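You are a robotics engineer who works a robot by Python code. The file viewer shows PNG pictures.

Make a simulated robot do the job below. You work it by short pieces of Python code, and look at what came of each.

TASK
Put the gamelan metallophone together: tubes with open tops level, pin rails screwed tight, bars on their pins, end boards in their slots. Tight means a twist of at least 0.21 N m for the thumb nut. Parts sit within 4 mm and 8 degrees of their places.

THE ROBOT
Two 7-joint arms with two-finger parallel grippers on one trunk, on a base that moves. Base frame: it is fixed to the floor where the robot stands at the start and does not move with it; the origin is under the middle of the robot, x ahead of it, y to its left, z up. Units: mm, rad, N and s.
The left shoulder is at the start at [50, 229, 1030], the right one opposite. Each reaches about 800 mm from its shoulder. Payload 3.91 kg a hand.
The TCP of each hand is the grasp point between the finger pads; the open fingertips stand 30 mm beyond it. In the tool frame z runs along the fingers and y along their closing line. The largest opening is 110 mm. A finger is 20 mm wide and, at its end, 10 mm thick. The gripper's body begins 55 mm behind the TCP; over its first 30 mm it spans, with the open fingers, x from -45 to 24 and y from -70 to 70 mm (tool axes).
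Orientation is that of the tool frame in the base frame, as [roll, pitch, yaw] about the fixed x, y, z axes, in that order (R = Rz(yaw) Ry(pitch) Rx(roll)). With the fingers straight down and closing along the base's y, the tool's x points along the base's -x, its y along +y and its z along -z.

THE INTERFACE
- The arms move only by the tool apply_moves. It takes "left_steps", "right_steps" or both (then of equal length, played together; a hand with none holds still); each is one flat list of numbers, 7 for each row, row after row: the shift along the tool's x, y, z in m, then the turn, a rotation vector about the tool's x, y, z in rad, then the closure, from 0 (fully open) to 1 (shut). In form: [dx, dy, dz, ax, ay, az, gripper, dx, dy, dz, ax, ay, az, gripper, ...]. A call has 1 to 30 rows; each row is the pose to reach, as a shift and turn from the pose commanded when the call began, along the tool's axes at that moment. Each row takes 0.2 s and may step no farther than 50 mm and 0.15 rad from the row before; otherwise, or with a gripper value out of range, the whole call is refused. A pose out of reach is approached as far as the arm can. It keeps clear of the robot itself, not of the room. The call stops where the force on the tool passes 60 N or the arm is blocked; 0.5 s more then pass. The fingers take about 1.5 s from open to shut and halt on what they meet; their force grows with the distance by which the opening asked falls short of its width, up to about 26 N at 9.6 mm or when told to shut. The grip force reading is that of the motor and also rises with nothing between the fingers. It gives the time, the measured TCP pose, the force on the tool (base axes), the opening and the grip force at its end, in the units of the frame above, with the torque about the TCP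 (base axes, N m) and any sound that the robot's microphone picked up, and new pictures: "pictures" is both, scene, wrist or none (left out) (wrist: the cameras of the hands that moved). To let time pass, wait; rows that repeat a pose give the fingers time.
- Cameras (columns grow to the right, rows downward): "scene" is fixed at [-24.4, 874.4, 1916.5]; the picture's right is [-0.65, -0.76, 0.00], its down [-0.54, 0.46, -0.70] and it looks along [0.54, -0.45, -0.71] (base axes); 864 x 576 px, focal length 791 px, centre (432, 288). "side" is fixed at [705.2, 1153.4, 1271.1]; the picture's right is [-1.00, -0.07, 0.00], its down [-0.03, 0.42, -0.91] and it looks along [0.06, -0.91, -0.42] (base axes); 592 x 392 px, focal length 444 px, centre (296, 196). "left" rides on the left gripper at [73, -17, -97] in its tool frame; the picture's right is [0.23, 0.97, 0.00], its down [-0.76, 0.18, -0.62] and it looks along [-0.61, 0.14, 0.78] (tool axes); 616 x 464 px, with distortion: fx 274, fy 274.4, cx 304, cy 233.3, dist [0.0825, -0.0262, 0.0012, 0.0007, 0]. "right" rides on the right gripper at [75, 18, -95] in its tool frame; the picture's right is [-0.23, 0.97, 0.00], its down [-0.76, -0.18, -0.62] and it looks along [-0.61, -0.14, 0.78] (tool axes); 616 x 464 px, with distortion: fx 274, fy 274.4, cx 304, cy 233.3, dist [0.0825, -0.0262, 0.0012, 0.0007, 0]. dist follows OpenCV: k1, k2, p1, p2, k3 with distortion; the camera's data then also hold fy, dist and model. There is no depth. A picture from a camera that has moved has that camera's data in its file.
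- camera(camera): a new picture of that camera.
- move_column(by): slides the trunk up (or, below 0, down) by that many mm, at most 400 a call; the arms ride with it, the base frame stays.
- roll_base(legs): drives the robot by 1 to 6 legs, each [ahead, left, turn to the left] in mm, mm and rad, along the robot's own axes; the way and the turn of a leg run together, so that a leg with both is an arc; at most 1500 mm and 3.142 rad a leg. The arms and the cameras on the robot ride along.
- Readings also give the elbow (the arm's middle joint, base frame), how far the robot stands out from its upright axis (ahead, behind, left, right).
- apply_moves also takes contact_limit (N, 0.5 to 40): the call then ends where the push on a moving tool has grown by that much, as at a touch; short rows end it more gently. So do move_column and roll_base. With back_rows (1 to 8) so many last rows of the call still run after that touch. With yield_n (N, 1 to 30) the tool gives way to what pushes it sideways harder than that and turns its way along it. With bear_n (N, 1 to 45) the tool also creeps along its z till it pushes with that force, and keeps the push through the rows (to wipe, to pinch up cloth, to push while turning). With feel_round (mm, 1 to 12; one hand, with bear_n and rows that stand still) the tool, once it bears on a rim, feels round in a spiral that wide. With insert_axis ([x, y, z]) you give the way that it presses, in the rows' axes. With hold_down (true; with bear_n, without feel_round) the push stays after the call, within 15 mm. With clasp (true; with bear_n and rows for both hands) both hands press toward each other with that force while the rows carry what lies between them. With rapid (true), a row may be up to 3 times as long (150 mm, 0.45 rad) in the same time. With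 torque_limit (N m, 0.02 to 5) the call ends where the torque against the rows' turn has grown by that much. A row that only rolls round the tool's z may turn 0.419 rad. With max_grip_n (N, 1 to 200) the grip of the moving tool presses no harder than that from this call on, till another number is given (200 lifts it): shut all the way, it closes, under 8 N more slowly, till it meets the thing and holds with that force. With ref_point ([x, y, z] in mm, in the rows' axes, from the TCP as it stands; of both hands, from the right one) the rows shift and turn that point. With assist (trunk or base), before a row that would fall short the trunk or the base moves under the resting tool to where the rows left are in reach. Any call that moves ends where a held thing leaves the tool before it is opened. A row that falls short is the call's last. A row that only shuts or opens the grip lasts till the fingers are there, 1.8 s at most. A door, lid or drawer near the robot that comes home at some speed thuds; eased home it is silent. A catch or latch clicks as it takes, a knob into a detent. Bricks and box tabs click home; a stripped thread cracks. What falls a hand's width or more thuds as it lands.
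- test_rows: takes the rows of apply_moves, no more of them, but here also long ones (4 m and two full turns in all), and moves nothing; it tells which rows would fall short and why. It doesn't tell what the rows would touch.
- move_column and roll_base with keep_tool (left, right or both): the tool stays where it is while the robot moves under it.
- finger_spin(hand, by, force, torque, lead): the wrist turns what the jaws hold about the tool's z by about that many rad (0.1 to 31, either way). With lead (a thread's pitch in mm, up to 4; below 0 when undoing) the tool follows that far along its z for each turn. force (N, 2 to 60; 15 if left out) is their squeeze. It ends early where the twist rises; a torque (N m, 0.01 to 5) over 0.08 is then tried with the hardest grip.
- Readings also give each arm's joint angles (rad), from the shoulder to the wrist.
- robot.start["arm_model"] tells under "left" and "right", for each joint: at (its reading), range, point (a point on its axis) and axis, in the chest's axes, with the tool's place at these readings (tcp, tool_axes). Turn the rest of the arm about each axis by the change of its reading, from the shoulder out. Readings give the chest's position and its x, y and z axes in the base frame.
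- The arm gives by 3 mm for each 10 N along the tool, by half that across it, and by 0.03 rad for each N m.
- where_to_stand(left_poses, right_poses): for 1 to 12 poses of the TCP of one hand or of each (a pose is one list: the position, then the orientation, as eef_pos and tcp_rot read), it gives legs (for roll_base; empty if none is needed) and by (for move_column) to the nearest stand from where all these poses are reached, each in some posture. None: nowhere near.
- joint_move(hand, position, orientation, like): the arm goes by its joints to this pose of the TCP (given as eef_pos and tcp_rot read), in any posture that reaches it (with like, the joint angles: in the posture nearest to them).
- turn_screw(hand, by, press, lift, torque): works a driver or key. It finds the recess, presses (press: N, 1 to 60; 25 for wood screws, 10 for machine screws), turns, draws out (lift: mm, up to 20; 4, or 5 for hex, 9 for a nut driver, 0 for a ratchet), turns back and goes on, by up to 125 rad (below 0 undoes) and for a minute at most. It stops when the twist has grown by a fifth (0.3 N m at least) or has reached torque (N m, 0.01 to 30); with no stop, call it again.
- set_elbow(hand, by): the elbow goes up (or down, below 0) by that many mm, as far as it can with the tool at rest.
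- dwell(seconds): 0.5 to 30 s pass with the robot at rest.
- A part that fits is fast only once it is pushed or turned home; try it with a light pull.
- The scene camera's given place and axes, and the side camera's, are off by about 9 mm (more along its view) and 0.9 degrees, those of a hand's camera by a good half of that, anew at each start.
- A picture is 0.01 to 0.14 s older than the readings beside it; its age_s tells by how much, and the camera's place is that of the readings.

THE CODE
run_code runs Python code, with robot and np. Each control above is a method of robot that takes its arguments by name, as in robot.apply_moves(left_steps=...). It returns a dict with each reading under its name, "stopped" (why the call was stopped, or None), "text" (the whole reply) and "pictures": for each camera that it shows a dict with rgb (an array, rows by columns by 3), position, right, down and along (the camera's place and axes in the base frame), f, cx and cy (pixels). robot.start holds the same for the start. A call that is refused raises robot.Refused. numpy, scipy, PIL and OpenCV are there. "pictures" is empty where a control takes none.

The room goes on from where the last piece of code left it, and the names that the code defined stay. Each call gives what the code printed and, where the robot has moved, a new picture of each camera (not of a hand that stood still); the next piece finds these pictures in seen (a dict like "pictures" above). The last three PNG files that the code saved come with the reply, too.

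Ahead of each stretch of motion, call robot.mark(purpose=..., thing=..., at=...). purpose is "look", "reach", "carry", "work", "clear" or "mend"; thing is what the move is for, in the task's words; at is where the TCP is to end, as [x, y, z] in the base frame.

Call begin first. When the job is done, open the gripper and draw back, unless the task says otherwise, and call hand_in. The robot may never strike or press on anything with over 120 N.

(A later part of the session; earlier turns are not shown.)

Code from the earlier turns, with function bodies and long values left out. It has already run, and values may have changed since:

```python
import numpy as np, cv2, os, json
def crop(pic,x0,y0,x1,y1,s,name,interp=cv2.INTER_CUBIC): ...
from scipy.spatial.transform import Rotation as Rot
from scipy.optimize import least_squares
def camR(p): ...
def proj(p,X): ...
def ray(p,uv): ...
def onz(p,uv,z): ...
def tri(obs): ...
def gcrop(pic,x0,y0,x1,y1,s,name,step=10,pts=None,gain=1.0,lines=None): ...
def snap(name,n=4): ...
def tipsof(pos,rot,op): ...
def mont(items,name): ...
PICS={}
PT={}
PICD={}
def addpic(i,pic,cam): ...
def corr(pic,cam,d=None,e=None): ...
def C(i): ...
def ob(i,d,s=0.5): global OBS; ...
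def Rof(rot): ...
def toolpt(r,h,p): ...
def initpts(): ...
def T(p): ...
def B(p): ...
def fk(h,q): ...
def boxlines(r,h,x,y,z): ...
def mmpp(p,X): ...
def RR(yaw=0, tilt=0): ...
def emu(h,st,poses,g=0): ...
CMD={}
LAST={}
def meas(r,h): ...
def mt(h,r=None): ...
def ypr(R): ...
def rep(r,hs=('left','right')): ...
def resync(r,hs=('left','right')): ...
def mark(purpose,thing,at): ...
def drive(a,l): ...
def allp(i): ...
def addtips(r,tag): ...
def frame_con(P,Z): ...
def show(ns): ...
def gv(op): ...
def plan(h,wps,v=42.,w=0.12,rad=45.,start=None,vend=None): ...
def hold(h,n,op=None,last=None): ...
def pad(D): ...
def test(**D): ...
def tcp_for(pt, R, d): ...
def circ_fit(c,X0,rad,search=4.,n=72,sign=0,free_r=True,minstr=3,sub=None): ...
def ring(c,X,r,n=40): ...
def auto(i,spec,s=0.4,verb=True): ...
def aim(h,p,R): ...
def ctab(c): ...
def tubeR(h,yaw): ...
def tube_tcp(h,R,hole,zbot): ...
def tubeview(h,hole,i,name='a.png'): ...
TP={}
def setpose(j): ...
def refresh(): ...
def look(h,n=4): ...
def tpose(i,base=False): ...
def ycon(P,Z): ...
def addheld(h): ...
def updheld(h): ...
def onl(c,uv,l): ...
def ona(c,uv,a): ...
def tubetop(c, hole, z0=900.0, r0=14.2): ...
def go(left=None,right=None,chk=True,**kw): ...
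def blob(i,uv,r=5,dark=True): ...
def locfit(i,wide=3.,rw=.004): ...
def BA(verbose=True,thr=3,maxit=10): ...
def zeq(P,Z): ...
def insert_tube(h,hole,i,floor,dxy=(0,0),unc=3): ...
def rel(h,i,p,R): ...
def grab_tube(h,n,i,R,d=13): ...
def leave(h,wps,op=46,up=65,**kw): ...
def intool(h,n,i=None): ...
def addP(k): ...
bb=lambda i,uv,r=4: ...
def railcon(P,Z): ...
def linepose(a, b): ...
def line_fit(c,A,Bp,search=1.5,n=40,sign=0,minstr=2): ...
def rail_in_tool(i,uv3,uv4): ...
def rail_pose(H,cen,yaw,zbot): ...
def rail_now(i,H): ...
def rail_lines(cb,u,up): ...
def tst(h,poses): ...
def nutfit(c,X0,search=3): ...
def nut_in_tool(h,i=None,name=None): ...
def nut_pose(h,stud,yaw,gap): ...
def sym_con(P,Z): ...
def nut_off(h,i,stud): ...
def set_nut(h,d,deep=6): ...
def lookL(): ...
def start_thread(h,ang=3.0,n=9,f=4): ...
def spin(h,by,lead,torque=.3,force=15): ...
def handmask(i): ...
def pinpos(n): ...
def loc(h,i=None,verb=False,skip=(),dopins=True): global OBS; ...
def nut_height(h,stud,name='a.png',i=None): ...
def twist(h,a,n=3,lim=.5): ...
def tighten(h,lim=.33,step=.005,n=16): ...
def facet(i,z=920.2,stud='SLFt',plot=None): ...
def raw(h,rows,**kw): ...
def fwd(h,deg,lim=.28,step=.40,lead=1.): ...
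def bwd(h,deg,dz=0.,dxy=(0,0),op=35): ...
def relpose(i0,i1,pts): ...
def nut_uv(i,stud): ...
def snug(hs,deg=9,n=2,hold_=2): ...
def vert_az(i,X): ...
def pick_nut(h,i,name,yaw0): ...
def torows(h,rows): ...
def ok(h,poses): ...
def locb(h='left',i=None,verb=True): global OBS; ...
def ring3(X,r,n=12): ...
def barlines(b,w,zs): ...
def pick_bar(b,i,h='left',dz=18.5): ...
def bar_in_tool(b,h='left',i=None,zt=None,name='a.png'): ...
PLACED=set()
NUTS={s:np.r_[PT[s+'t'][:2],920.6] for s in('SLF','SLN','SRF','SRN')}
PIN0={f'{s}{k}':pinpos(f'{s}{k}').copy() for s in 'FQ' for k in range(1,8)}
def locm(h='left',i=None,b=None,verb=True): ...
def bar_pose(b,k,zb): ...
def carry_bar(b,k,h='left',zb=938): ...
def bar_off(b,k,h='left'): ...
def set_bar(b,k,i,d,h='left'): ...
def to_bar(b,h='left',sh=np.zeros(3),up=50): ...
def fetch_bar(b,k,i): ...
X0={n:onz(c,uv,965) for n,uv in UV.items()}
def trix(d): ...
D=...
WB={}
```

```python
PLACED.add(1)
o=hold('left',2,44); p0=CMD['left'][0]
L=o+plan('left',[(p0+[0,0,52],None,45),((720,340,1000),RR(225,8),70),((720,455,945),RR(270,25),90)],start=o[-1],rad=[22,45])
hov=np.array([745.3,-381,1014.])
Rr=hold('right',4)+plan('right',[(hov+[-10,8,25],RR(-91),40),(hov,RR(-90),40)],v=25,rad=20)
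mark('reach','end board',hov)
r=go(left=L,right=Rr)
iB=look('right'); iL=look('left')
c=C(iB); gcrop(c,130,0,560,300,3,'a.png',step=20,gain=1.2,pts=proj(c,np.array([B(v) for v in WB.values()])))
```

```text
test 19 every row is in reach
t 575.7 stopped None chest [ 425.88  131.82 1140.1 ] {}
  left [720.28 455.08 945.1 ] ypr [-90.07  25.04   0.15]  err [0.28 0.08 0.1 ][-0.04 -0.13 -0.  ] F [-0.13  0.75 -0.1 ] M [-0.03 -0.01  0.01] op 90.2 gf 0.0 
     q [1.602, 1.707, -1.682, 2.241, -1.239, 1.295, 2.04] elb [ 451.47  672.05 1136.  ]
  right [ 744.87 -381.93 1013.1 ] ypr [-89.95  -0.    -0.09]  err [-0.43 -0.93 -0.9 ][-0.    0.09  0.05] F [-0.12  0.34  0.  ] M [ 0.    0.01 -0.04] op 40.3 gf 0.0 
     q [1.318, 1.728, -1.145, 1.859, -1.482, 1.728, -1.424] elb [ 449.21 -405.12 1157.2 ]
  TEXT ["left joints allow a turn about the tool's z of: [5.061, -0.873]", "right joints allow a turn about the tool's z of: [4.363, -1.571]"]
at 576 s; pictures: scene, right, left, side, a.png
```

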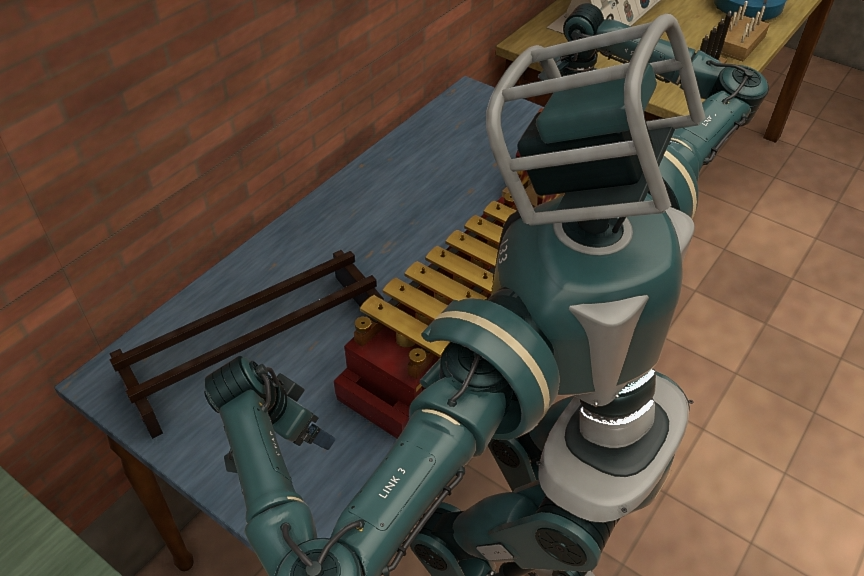

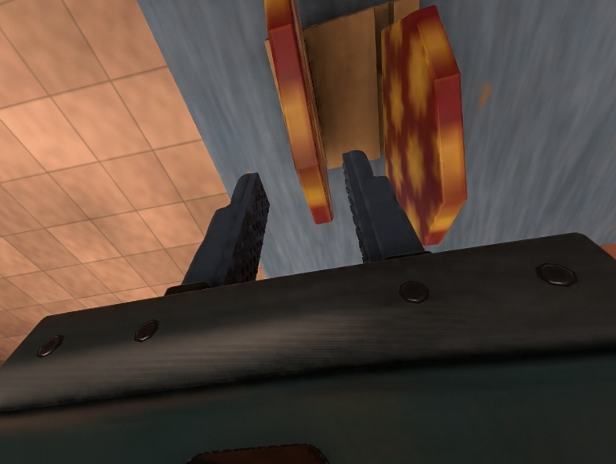

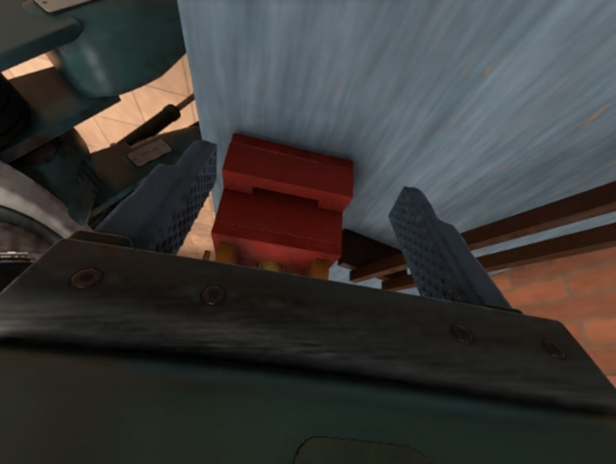

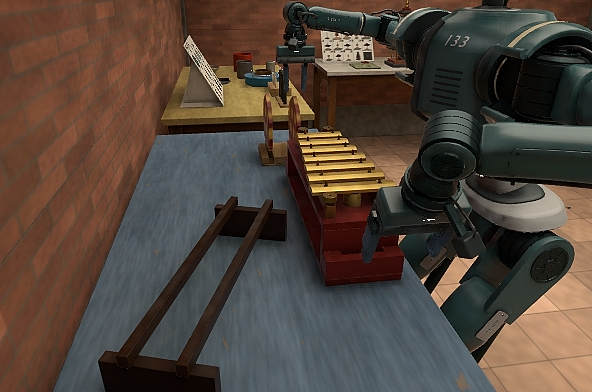

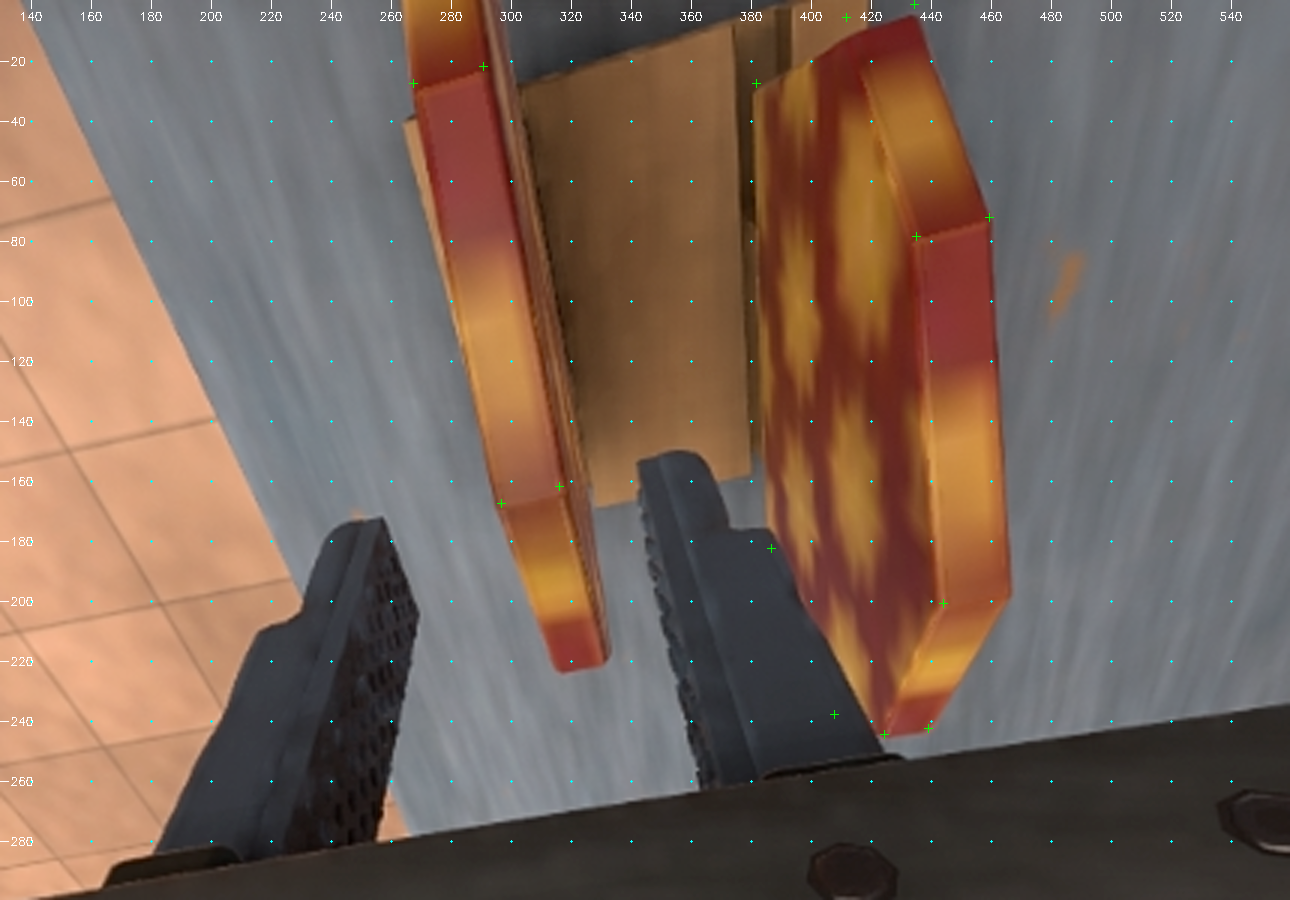

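```python
print(iB,iL)
# obs: (pic, board, face n/f, vertex index (+ = left), uv)
WO=[('R107','B','n',1,(430.3,71.5)),('R107','B','f',1,(449,62.3)),('R107','B','n',0,(462,161)),('R107','B','f',0,(480.3,152)),('R107','B','n',2,(403,23.5)),('R107','B','f',2,(420,14.5)),('R107','B','n',3,(382.5,36)),
('R107','B','n',-1,(459,202)),('R107','B','f',-1,(473,197.5)),('R107','B','n',-2,(448,201.5)),
('R107','A','n',1,(570.5,64)),('R107','A','f',1,(592.5,53.5)),('R107','A','n',0,(596,155.5)),('R107','A','n',2,(529,14.5)),('R107','A','f',2,(548,5)),('R107','A','n',3,(473.5,28)),('R107','A','n',-1,(566,199)),('R107','A','f',-1,(581,194)),('R107','A','n',-2,(535,198)),('R107','A','n',-3,(488,152.5)),
('R1','B','n',1,(99.7,34.7)),('R1','B','f',1,(108.5,50)),('R1','B','n',0,(17,56)),('R1','B','f',0,(27.5,71)),('R1','B','n',2,(154,24)),('R1','B','f',2,(160.5,38.5)),('R1','B','n',3,(172,24.5)),('R1','B','f',3,(176.5,36)),
('R1','A','n',1,(119.3,134.3)),('R1','A','f',1,(125,145)),('R1','A','n',0,(50,155.5)),('R1','A','n',2,(162,115)),('R1','A','f',2,(167,126)),('R1','A','n',3,(175,101)),('R1','A','f',3,(179.5,109)),('R1','A','n',-1,(21.5,156)),('R1','A','f',-1,(29.5,165)),('R1','A','n',-2,(27,146.5)),('R1','A','n',-3,(79,124.5)),
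(iB,'B','n',1,(268.7,30.5)),(iB,'B','f',1,(292.5,23)),(iB,'B','n',0,(297,169.5)),(iB,'B','f',0,(318,165)),(iB,'B','n',-1,(316,224)),(iB,'B','f',-1,(332,220.5)),
(iB,'A','n',1,(435.5,79)),(iB,'A','f',1,(459.3,73)),(iB,'A','n',0,(444,202)),(iB,'A','f',0,(467,198.5)),(iB,'A','n',-1,(424.5,245.5)),(iB,'A','f',-1,(439.5,243.5)),(iB,'A','f',2,(434,4.5)),(iB,'A','n',3,(381,30.5)),
('sc1','B','n',1,(552,157.5)),('sc1','B','f',1,(547.5,155.5)),('sc1','A','n',1,(529,134.5)),('sc1','A','f',1,(524,132.5)),('sc1','A','n',3,(519.5,185.5)),('sc1','B','n',3,(541.5,210)),('sc1','A','n',0,(545,109.5)),('sc1','B','n',0,(569,132))]
def fitW():
    ps=sorted({o[0] for o in WO if o[0][0] in 'LR'}); 
    def mod(x,b,f,k):
        t=x[0]; xs=np.r_[0,x[1:4]]; zs=x[4:8]; a,l=x[8:10] if b=='B' else x[10:12]
        return np.array([a+(t/2 if f=='f' else -t/2),l+np.sign(k)*xs[abs(k)],zs[abs(k)]])
    def res(x):
        cs={j:corr(PICS[j][0],PICS[j][1],e=x[12+6*n:18+6*n]) for n,j in enumerate(ps)}; cs['sc1']=C('sc1')
        r=[(proj(cs[j],B(mod(x,b,f,k)))[0]-uv)/.7 for j,b,f,k,uv in WO]
        return np.r_[np.ravel(r),x[12:]/np.tile([1.2,1.2,1.2,.002,.002,.002],len(ps))]
    x0=np.r_[12,59,87,74,967,939,892,808,745,-381,825,-421,np.zeros(6*len(ps))]
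    so=least_squares(res,x0,loss='soft_l1',x_scale=np.r_[np.ones(12),np.tile([1,1,1,.003,.003,.003],len(ps))]); x=so.x
    sd=np.sqrt(np.diag(np.linalg.inv(so.jac.T@so.jac))); print(x[:12].round(1),'\n',sd[:12].round(1))
    for n,j in enumerate(ps): PICD[j]=x[12+6*n:18+6*n]; print(j,tpose(j)[0]-T(TP[j][0]))
    E=so.fun[:2*len(WO)].reshape(-1,2)*.7; print([(o[:4],e.round(1).tolist()) for o,e in zip(WO,E) if np.linalg.norm(e)>2]); return x
XW=fitW(); print(tpose(iB)[0],ypr(tpose(iB)[1]))
```

```text
R123 L124
[  11.6   59.7   88.    74.1  966.8  938.9  896.3  806.8  745.4 -382.1  825.  -422.3] 
 [0.2 0.4 0.6 0.6 1.  1.1 1.4 2.  0.6 1.2 0.8 1.4]
R1 [ 0.2  -0.32 -0.15]
R107 [ 0.01 -0.27  0.31]
R123 [-0.21  0.6  -0.19]
[(('R107', 'B', 'f', 0), [0.1, 2.0]), (('R107', 'A', 'n', -3), [1.3, 1.6]), (('R1', 'B', 'n', 2), [-3.5, 0.1]), (('R1', 'B', 'f', 2), [-3.2, 0.1]), (('R1', 'A', 'n', 2), [-2.9, 2.3]), (('R1', 'A', 'f', 2), [-2.4, 1.3]), (('R1', 'A', 'n', -3), [4.5, -2.3])]
[ 743.39 -381.44 1013.04] [-89.92  -0.02  -0.07]
at 576 s; pictures: none, as the robot has not moved
```

```python
WS=XW[:8]
def wmod(f,k):  # board frame in the tool: x along board (camera side +), y thickness, z down from the apex
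    xs=np.r_[0,WS[1:4]]; zs=WS[4:8]; return np.array([np.sign(k)*xs[abs(k)],WS[0]/2*(1 if f=='f' else -1),zs[0]-zs[abs(k)]])
def pick_board(i,a,l):
    p,R=rel('right',i,(a,l,WS[4]-28),RR(-90)); mark('reach','end board',p); pc=CMD['right'][0]
    rows=plan('right',[(np.r_[p[:2],pc[2]-20],R,38),(p,R,32)],v=25,rad=10); rows+=hold('right',1,32,rows[-1]); rows+=hold('right',1,0,rows[-1]); return go(right=rows)
r=pick_board(iB,*XW[8:10])
iG=look('right'); c=C(iG); p,R=tpose(iG); print(p,ypr(R))
P_=[B(np.array([XW[8],XW[9],WS[4]])+RR(-90)@wmod(f,k)) for f in 'nf' for k in range(-3,4)]+[B(np.array([XW[10],XW[11],WS[4]])+RR(-90)@wmod(f,k)) for f in 'nf' for k in range(-3,4)]
gcrop(c,170,0,600,300,3,'a.png',step=20,gain=1.2,pts=proj(c,np.array(P_)))
```

```text
test 7 every row is in reach
t 577.7 stopped None chest [ 425.88  131.82 1140.1 ] {}
  right [ 747.89 -383.07  938.4 ] ypr [-90.35  -0.34   0.09]  err [ 0.56 -1.45 -1.32][ 0.36 -0.02 -0.27] F [-0.75 -0.13  0.8 ] M [-0.02  0.01  0.  ] op 13.8 gf 25.6 
     q [1.197, 1.737, -1.281, 1.869, -1.532, 1.477, -1.422] elb [ 448.22 -405.4  1155.3 ]
  TEXT ["right joints allow a turn about the tool's z of: [4.363, -1.571]"]
[ 746.6  -382.84  938.69] [-90.35  -0.26   0.02]
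at 578 s; pictures: scene, right, side, a.png
```

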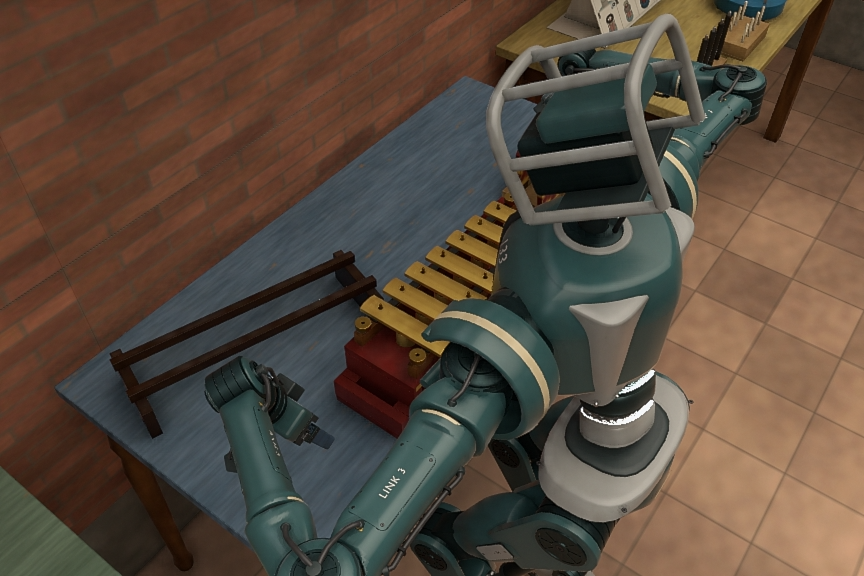

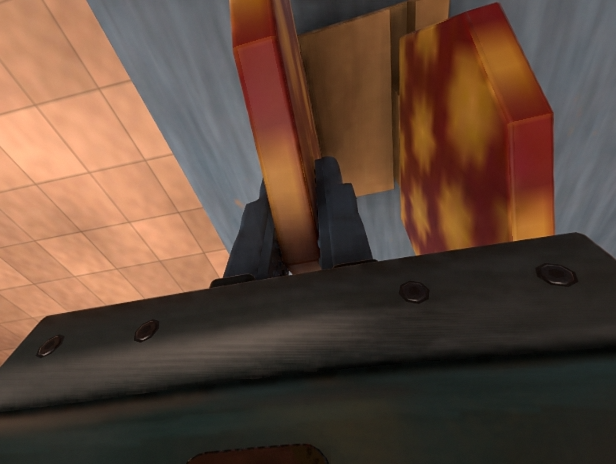

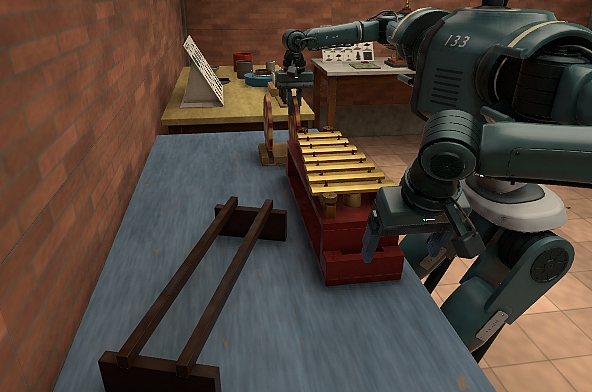

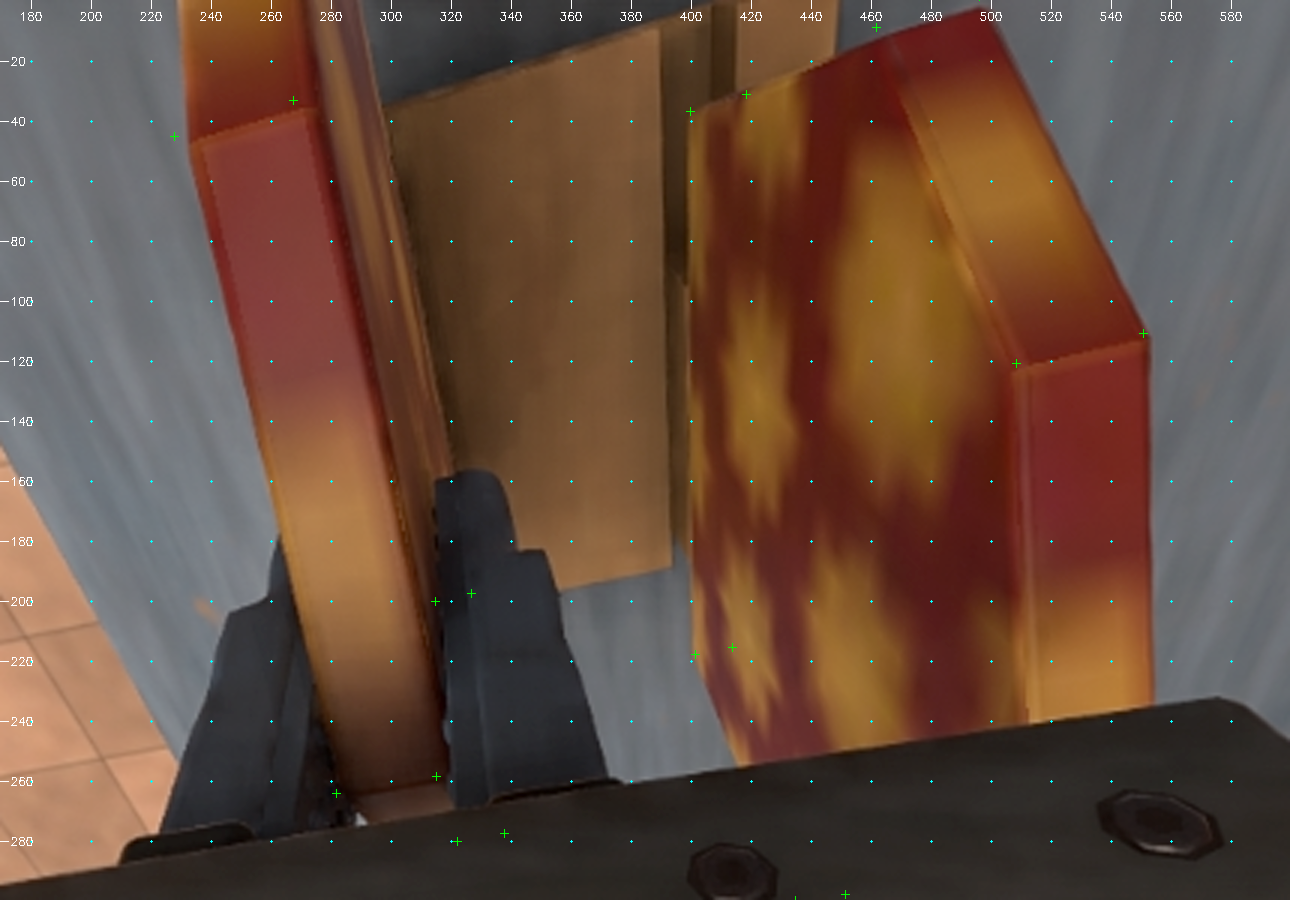

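```python
def board_in_tool(i,obs,pitch0):
    c=C(i); p,R=tpose(i)
    def pose(x): return x[:3],Rot.from_rotvec(x[3:6]).as_matrix()
    def res(x):
        t,Q=pose(x); return np.r_[np.ravel([(proj(c,B(p+R@(t+Q@(wmod(f,k)*[1,12/WS[0],1]))))[0]-uv)/.8 for f,k,uv in obs]),x[3]/.002,(x[4]-pitch0)/.003,x[5]/.01]
    so=least_squares(res,[0,0,-28,0,pitch0,0],x_scale=[1,1,1,.01,.01,.01]); t,Q=pose(so.x); print('apex in tool',t,'rot',np.degrees(so.x[3:]),'res',(so.fun[:-3]*.8).round(1)); return t,Q
p,R=tpose(iG); pitch0=Rot.from_matrix(R.T@RR(-90)).as_rotvec()[1]; print(np.degrees(pitch0))
WT=board_in_tool(iG,[('n',1,(233.3,47.5)),('f',1,(275,35.3)),('n',0,(285,265.5)),('f',0,(319,259.5))],pitch0)
print('apex world',p+R@WT[0])
SLOT={'L':np.array([719.6,275.8,818.6]),'R':np.array([717.55,-228.6,818.6])}
def board_pose(s,yaw,zb,H=205.):  # zb: height of the tenon's foot, H: apex to foot
    Rb=RR(yaw); R=Rb@WT[1].T; apex=np.r_[SLOT[s][:2],zb+H]; return apex-R@WT[0],R
pL,RL=board_pose('L',-.2,835); print(pL)
p0=CMD['right'][0]
W=[(p0+[0,0,70],None,None),((735,-300,1130),RR(-75),None),((725,180,1130),RR(-10),None),(np.r_[pL[:2]+[0,16],1115],RL,None),(pL+[0,5,20],RL,None),(pL,RL,None),(pL-[0,0,75],RL,None)]
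test(right=plan('right',W))
mont([(C(iL),200,110,380,290,6,dict(step=10,gain=1.6,pts=proj(C(iL),np.array([PT[k] for k in('OLf','OLn','KLf','KLn','FLf','FLn')]))))],'a.png')
```

```text
-0.26485778188490344
apex in tool [  0.03  -0.08 -28.12] rot [-0.   -0.26  0.15] res [ 0.2 -0.2 -0.4  0.2 -0.2 -0.2  0.4  0.2]
apex world [ 746.51 -382.94  966.8 ]
[ 719.5   275.88 1011.88]
test 25 right hand would fall short: row 15, 16, 17, 18, 19, 20, 21, 22, 23, 24, 25 (row 15: joint 2 at its end (1 is at the shoulder); short by 37.0 mm and 0.087 rad; another posture of the arm reaches the last pose; with assist the robot looks for a place from which the rows are in reach)
at 578 s; pictures: scene, side, a.png
```

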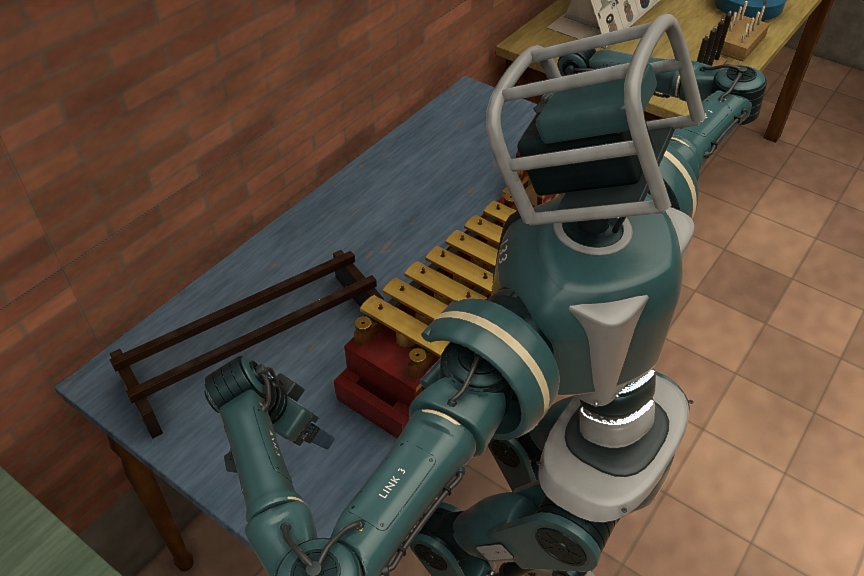

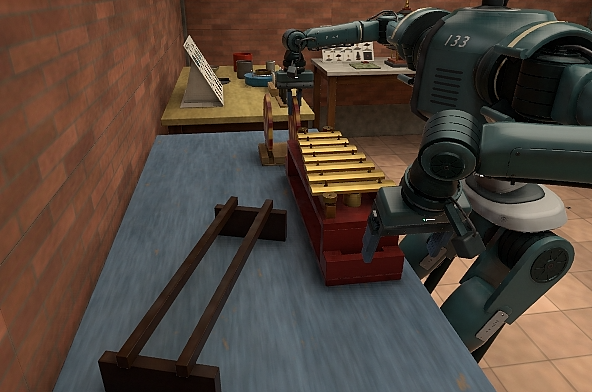

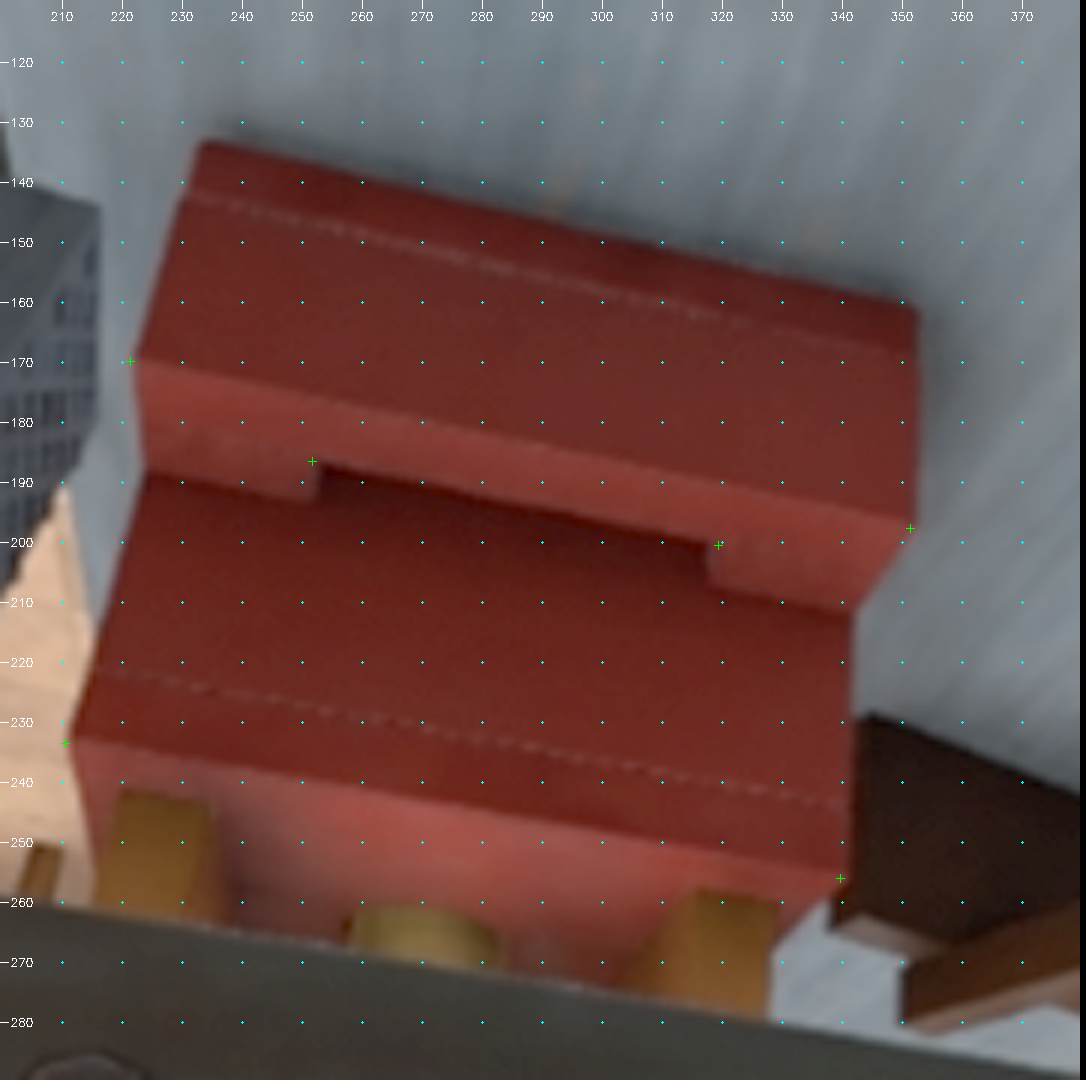

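```python
def tw(W,sh):
    rows=plan('right',[W[0]]+[(np.array(w[0],float)-sh,w[1],None) for w in W[1:]]); N=len(rows); idx=np.unique(np.linspace(0,N-1,min(N,30)).round().astype(int))
    t=robot.test_rows(right_steps=torows('right',[rows[k] for k in idx]))['text']
    if t.startswith('every'): return 'ok'
    import re; k=int(re.search(r'\(row (\d+)',t).group(1)); return str(rows[idx[k-1]][0].round(0))+t[t.find('row'):][:150]
for sh in [(0,0,0),(0,0,60),(0,0,120),(0,50,0),(0,90,0),(-30,50,0),(-30,0,0),(-30,0,100)]:
    print(sh,tw(W,np.array(sh,float)))
print('low',tw([W[0],((760,-200,1050),RR(-60),None),((760,200,1020),RL,None),(pL,RL,None),(pL-[0,0,75],RL,None)],np.zeros(3)))
print('far',tw([W[0],((790,-300,1130),RR(-75),None),((800,200,1130),RR(-10),None),((770,295,1100),RL,None),(pL+[0,12,20],RL,None),(pL-[0,0,75],RL,None)],np.zeros(3)))
```

```text
(0, 0, 0) [ 727.   88. 1130.]row 15, 16, 17, 18, 19, 20, 21, 22, 23, 24, 25 (row 15: joint 2 at its end (1 is at the shoulder); short by 37.0 mm and 0.087 rad; another posture of 
(0, 0, 60) ok
(0, 0, 120) ok
(0, 50, 0) [ 726.   73. 1130.]row 15, 16, 17, 18, 19, 20, 21, 22, 23, 24 (row 15: joint 2 at its end (1 is at the shoulder); short by 22.0 mm and 0.052 rad; another posture of the 
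(0, 90, 0) [ 725.   76. 1129.]row 16, 17, 18, 19, 20, 21, 22, 23, 24 (row 16: joint 2 at its end (1 is at the shoulder); short by 26.0 mm and 0.07 rad; another posture of the arm r
(-30, 50, 0) [ 756.   73. 1130.]row 15, 16, 17, 18, 19, 20, 21, 22, 23, 24 (row 15: joint 2 at its end (1 is at the shoulder); short by 26.0 mm and 0.07 rad; another posture of the a
(-30, 0, 0) ok
(-30, 0, 100) ok
low ok
far ok
at 578 s; pictures: scene, side
```

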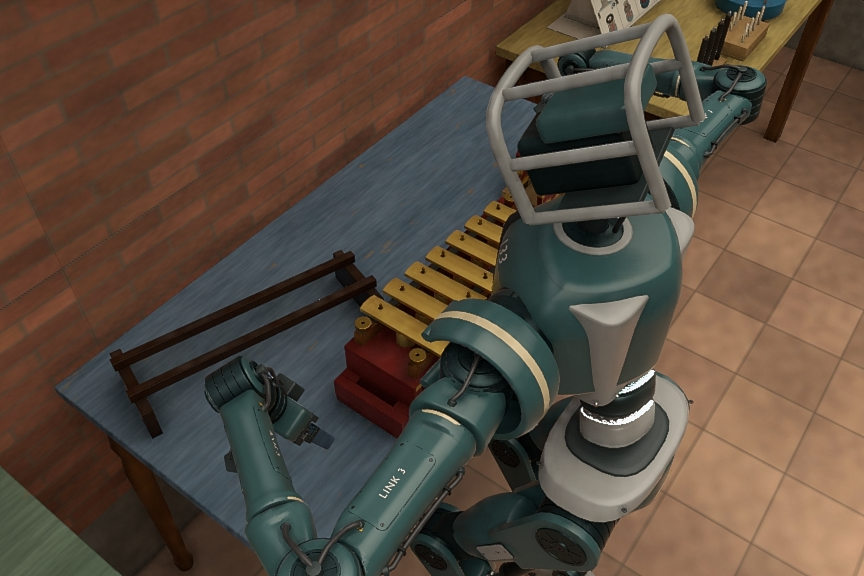

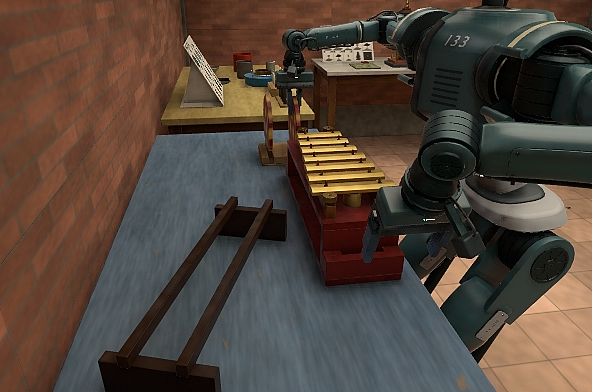

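```python
hovL=pL+[0,6,0]
mark('carry','end board into the left slot',pL-[0,0,68])
old=dict(CMD); ch0=T(LAST['r']['chest position']); m0={h:mt(h)[0] for h in old}
r=robot.move_column(by=70.); LAST['r']=r
for h in old: CMD[h]=(old[h][0]+[0,0,70],old[h][1])
rep(r)
W=[((738,-310,1130),RR(-77),None),((728,180,1132),RR(-10),None),(np.r_[pL[:2]+[0,20],1118],RL,None),(hovL+[0,3,25],RL,None),(hovL,RL,None)]
r=go(right=plan('right',W,rad=[45,45,40,12],v=40))
iH=look('right'); iL=look('left')
```

```text
t 579.2 stopped None chest [ 426.04  132.91 1208.6 ] {}
  left [ 720.62  454.79 1014.  ] ypr [-90.12  24.92   0.21]  err [ 0.62 -0.21 -1.  ][ 0.08 -0.19 -0.04] F [-0.38 -0.73 -0.5 ] M [-0.05  0.02  0.  ] op 90.2 gf 0.0 
     q [1.646, 1.705, -1.723, 2.241, -1.243, 1.3, 2.042] elb [ 450.77  671.29 1205.1 ]
  right [ 746.51 -383.66 1009.3 ] ypr [-90.35  -0.34  -0.03]  err [-0.82 -2.05 -0.42][ 0.36  0.11 -0.27] F [-0.03  0.32 -2.2 ] M [0.   0.02 0.01] op 13.7 gf 25.7 
     q [1.216, 1.737, -1.299, 1.868, -1.534, 1.482, -1.424] elb [ 445.73 -405.93 1222.9 ]
test 23 every row is in reach
t 584.1 stopped None chest [ 425.08  131.91 1209.8 ] {}
  right [ 718.42  280.91 1012.1 ] ypr [-0.39 -0.29 -0.09]  err [-1.09 -0.96  0.22][-0.09  0.02 -0.34] F [ 1.67  0.53 -1.8 ] M [ 0.01 -0.05  0.02] op 13.7 gf 26.2 
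     q [1.574, -0.202, -1.597, 1.616, -1.564, 1.543, -1.316] elb [ 776.    -14.97 1206.4 ]
  TEXT ["right joints allow a turn about the tool's z of: [4.363, -1.571]"]
at 584 s; pictures: scene, right, left, side
```

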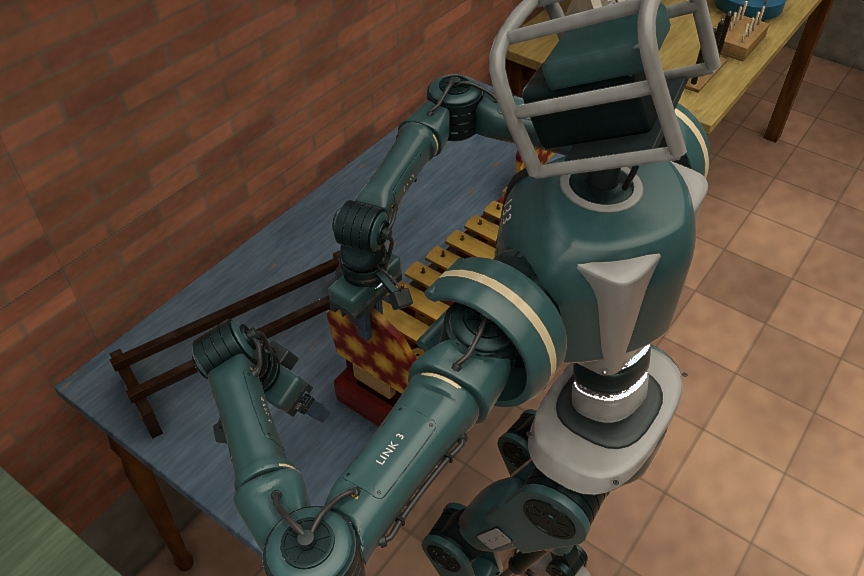

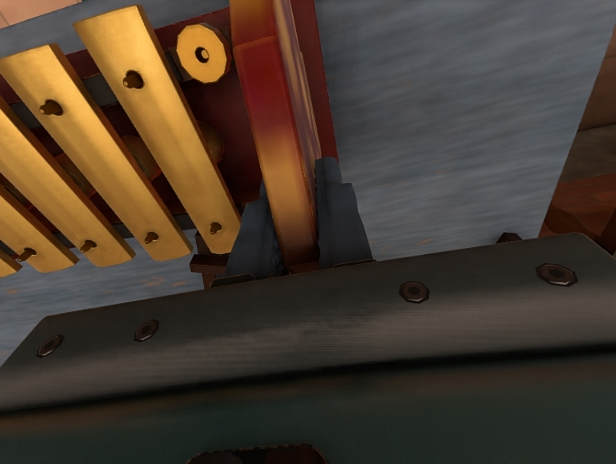

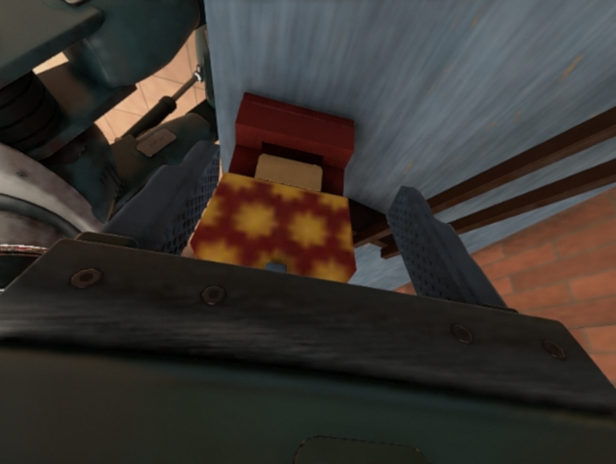

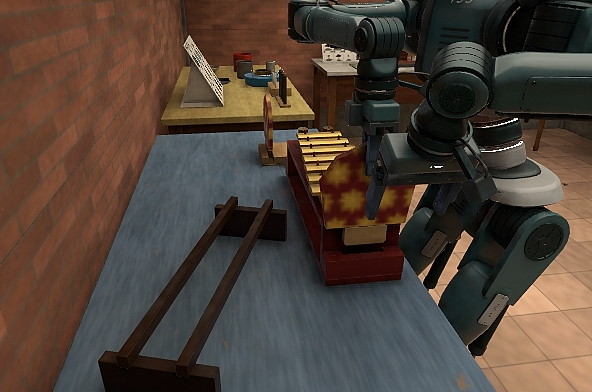

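```python
cL=C(iL); gcrop(cL,205,85,375,235,7,'a.png',step=10,gain=1.7,pts=proj(cL,np.array([PT[k] for k in('OLf','OLn','KLf','KLn')])))
cH=C(iH); gcrop(cH,20,0,360,280,4,'b.png',step=20,gain=1.3,pts=proj(cH,np.array(list(PIN0.values())+list(NUTS.values())+[PT[k] for k in('OLf','OLn','KLf','KLn')])))
```

```text
at 584 s; pictures: a.png, b.png
```

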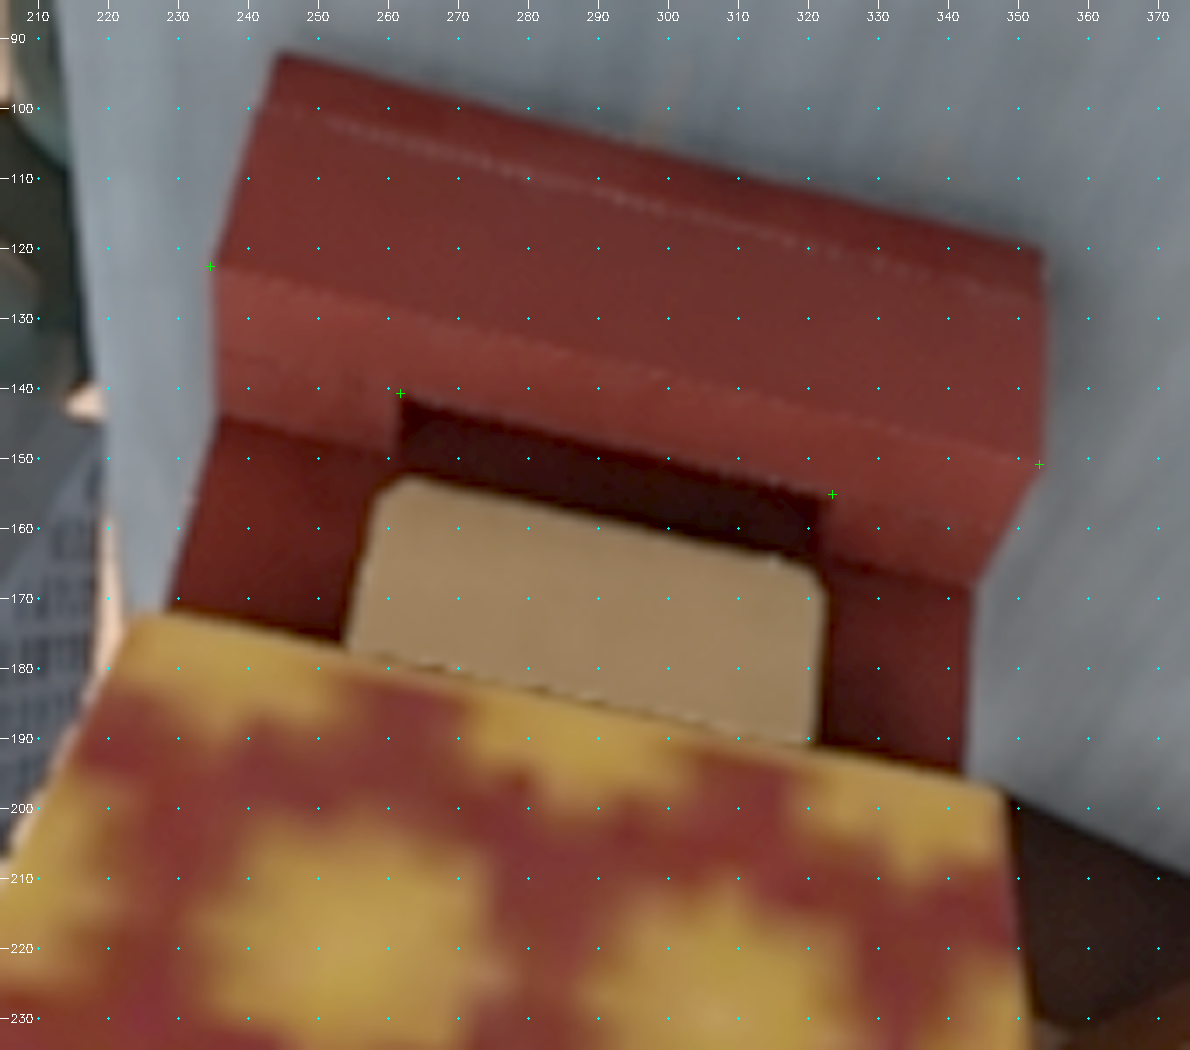

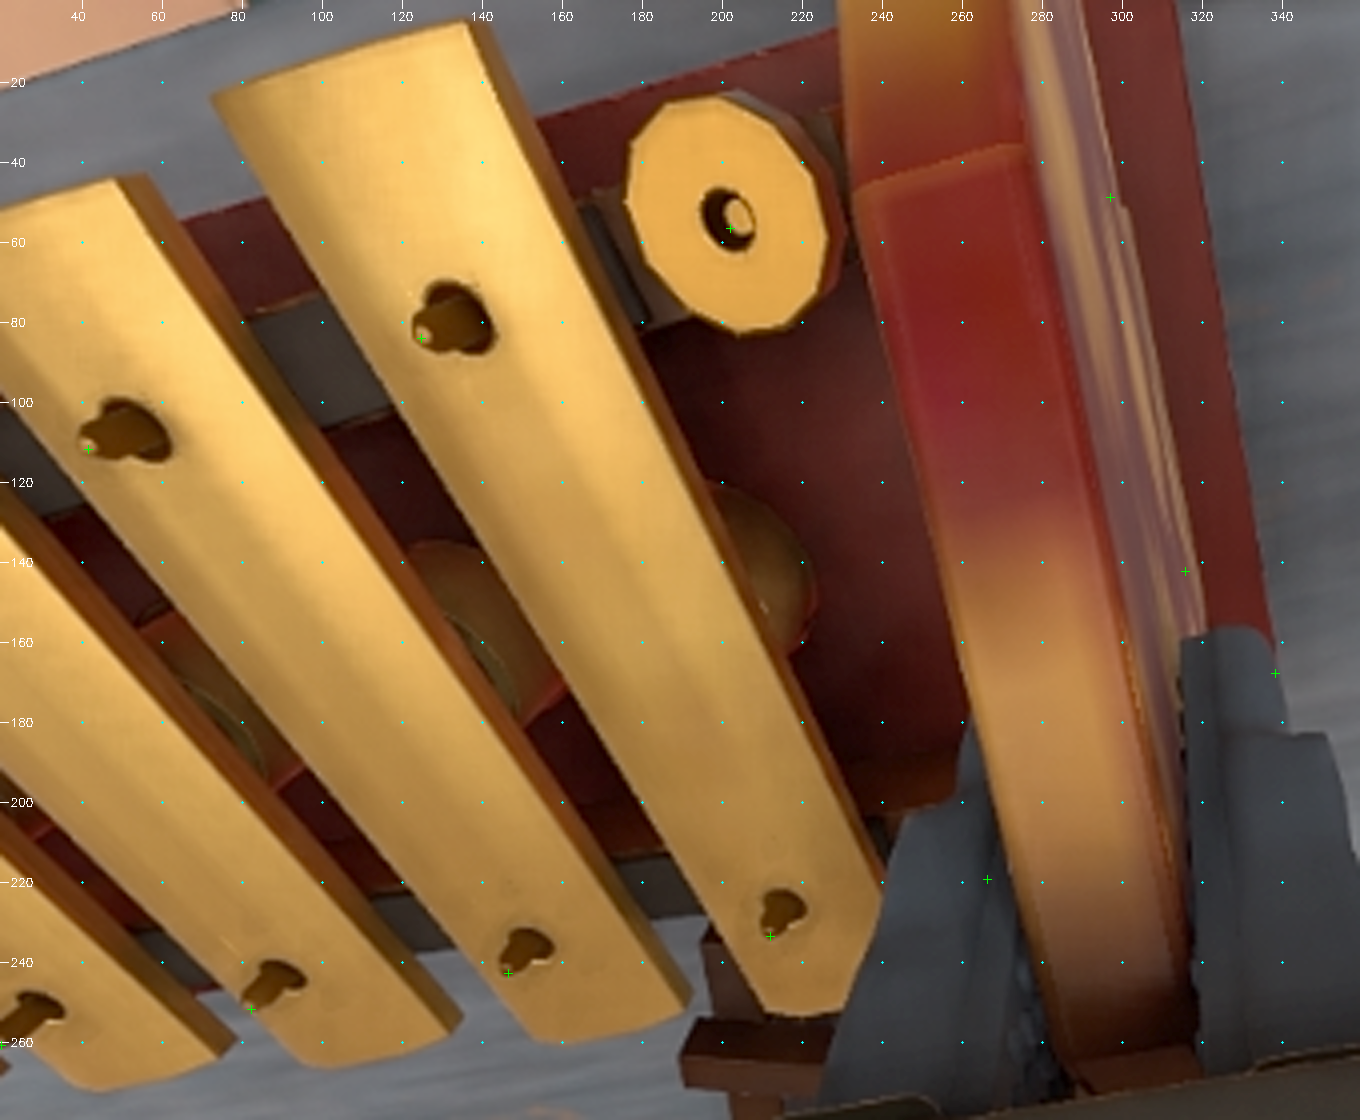

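```python
def locp(i,O):
    pic,h=PICS[i]; X=np.array([o[0] for o in O]); U=np.array([o[1] for o in O],float); s=np.array([o[2] for o in O])[:,None]
    f=lambda d:np.r_[((proj(corr(pic,h,e=d),X)-U)/s).ravel(),d[:3]/1.3,d[3:]/.002]
    PICD[i]=least_squares(f,np.zeros(6),loss='soft_l1',f_scale=1.5,x_scale=[1,1,1,.003,.003,.003]).x
    print(i,'corr',tpose(i)[0]-T(TP[i][0]),np.degrees(PICD[i][3:]),'res',np.linalg.norm(proj(C(i),X)-U,axis=1).round(1))
f=circ_fit(C(iH),NUTS['SLN'],13.3,sign=0,search=3); print(f['uv'],f['r'],f['n'])
locp(iH,[(NUTS['SLN'],f['uv'],.4),(PIN0['Q1'],(125,82.8),.5),(PIN0['Q2'],(41.5,110.5),.6),(PIN0['F1'],(212,232.7),.7),(PIN0['F2'],(146.5,241.3),.7),(PIN0['F3'],(82,250.5),.8)])
def foot(i,H=205.):
    p,R=tpose(i); X=p+R@(WT[0]+WT[1]@[0,0,H]); print('apex',p+R@WT[0],'foot',X,'ypr',ypr(R@WT[1])); return X
X=foot(iH); print('foot - slot',X-SLOT['L'])
locp(iL,[(PT['OLn'],(261.7,141),.6),(PT['OLf'],(322.7,155.2),.6),(PT['KLn'],(234.7,122),.7),(PT['KLf'],(353.3,151),.7)])
for n,uv in {'tn':(258,156),'tn2':(254,177.5),'tf':(322.5,169),'tf2':(320.8,191),'bn':(262.5,152.5),'bf':(320,165.3),'shn':(224,172.3),'shf':(348.5,197.5)}.items():
    c=C(iL); o=T(c['position']); v=T(ray(c,uv)[0]); print(n,o+v*(X[1]+6-o[1])/v[1])
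for n,uv in {'in_n':(261,149.5),'in_f':(321.8,163.8)}.items(): print(n,T(onz(C(iL),uv,818.6)))
```

```text
[201.56  54.73] 13.190743649376014 72
R126 corr [0.71 0.05 0.67] [ 0.03  0.02 -0.02] res [0.3 0.4 0.2 0.4 0.3 0.3]
apex [ 719.38  281.27 1040.73] foot [719.3  280.92 835.73] ypr [-0.51 -0.02 -0.1 ]
foot - slot [-0.3   5.12 17.13]
L127 corr [0.07 0.03 0.01] [-0.   -0.01  0.01] res [0.3 0.7 0.5 0.5]
tn [678.67 286.92 846.19]
tn2 [679.45 286.92 878.45]
tf [760.14 286.92 844.23]
tf2 [760.48 286.92 877.83]
bn [683.05 286.92 839.36]
bf [756.47 286.92 839.27]
shn [645.57 286.92 880.05]
shf [795.86 286.92 879.06]
in_n [678.97 267.96 818.6 ]
in_f [762.77 266.76 818.6 ]
at 584 s; pictures: none, as the robot has not moved
```

```python
HB=201.5
pt,Rt=board_pose('L',-.2,778.6,HB); p,R=rel('right',iH,pt,Rt); dz=CMD['right'][0][2]-p[2]; print(p,dz)
zs=[dz-3,dz-8]+list(np.arange(dz-12.5,2,-4.8))+[1.2,0,-1.5,-3]
rows=[(p+[0,2.0 if k==0 else 0,z],R,1.) for k,z in enumerate(zs)]
r=go(right=rows,contact_limit=5)
iH2=look('right'); iL=look('left'); foot(iH2,HB)
cL=C(iL); gcrop(cL,185,70,395,270,5,'a.png',step=0,gain=1.7)
```

```text
[719.73 276.46 951.25] 60.63152172075161
test 16 every row is in reach
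t 587.8 stopped stopped in row 16 (right hand): the force on the tool changed by as much as was asked; the commanded pose now lies on the row's line, as far along as the tool got chest [ 424.98  131.93 1209.7 ] {}
  right [721.12 276.77 952.7 ] ypr [ 0.13 -0.29 -0.21]  err [1.39 0.31 0.  ][-0.3   0.05 -0.14] F [-0.63  0.36 -1.6 ] M [-0.01  0.   -0.04] op 13.7 gf 26.0 
     q [1.484, -0.195, -1.71, 1.607, -1.655, 1.452, -1.328] elb [ 773.81  -19.39 1181.  ]
  TEXT ["right joints allow a turn about the tool's z of: [4.363, -1.571]"]
apex [720.78 276.98 980.73] foot [720.68 276.53 779.23] ypr [-0.04 -0.03 -0.13]
at 588 s; pictures: scene, right, side, a.png
```

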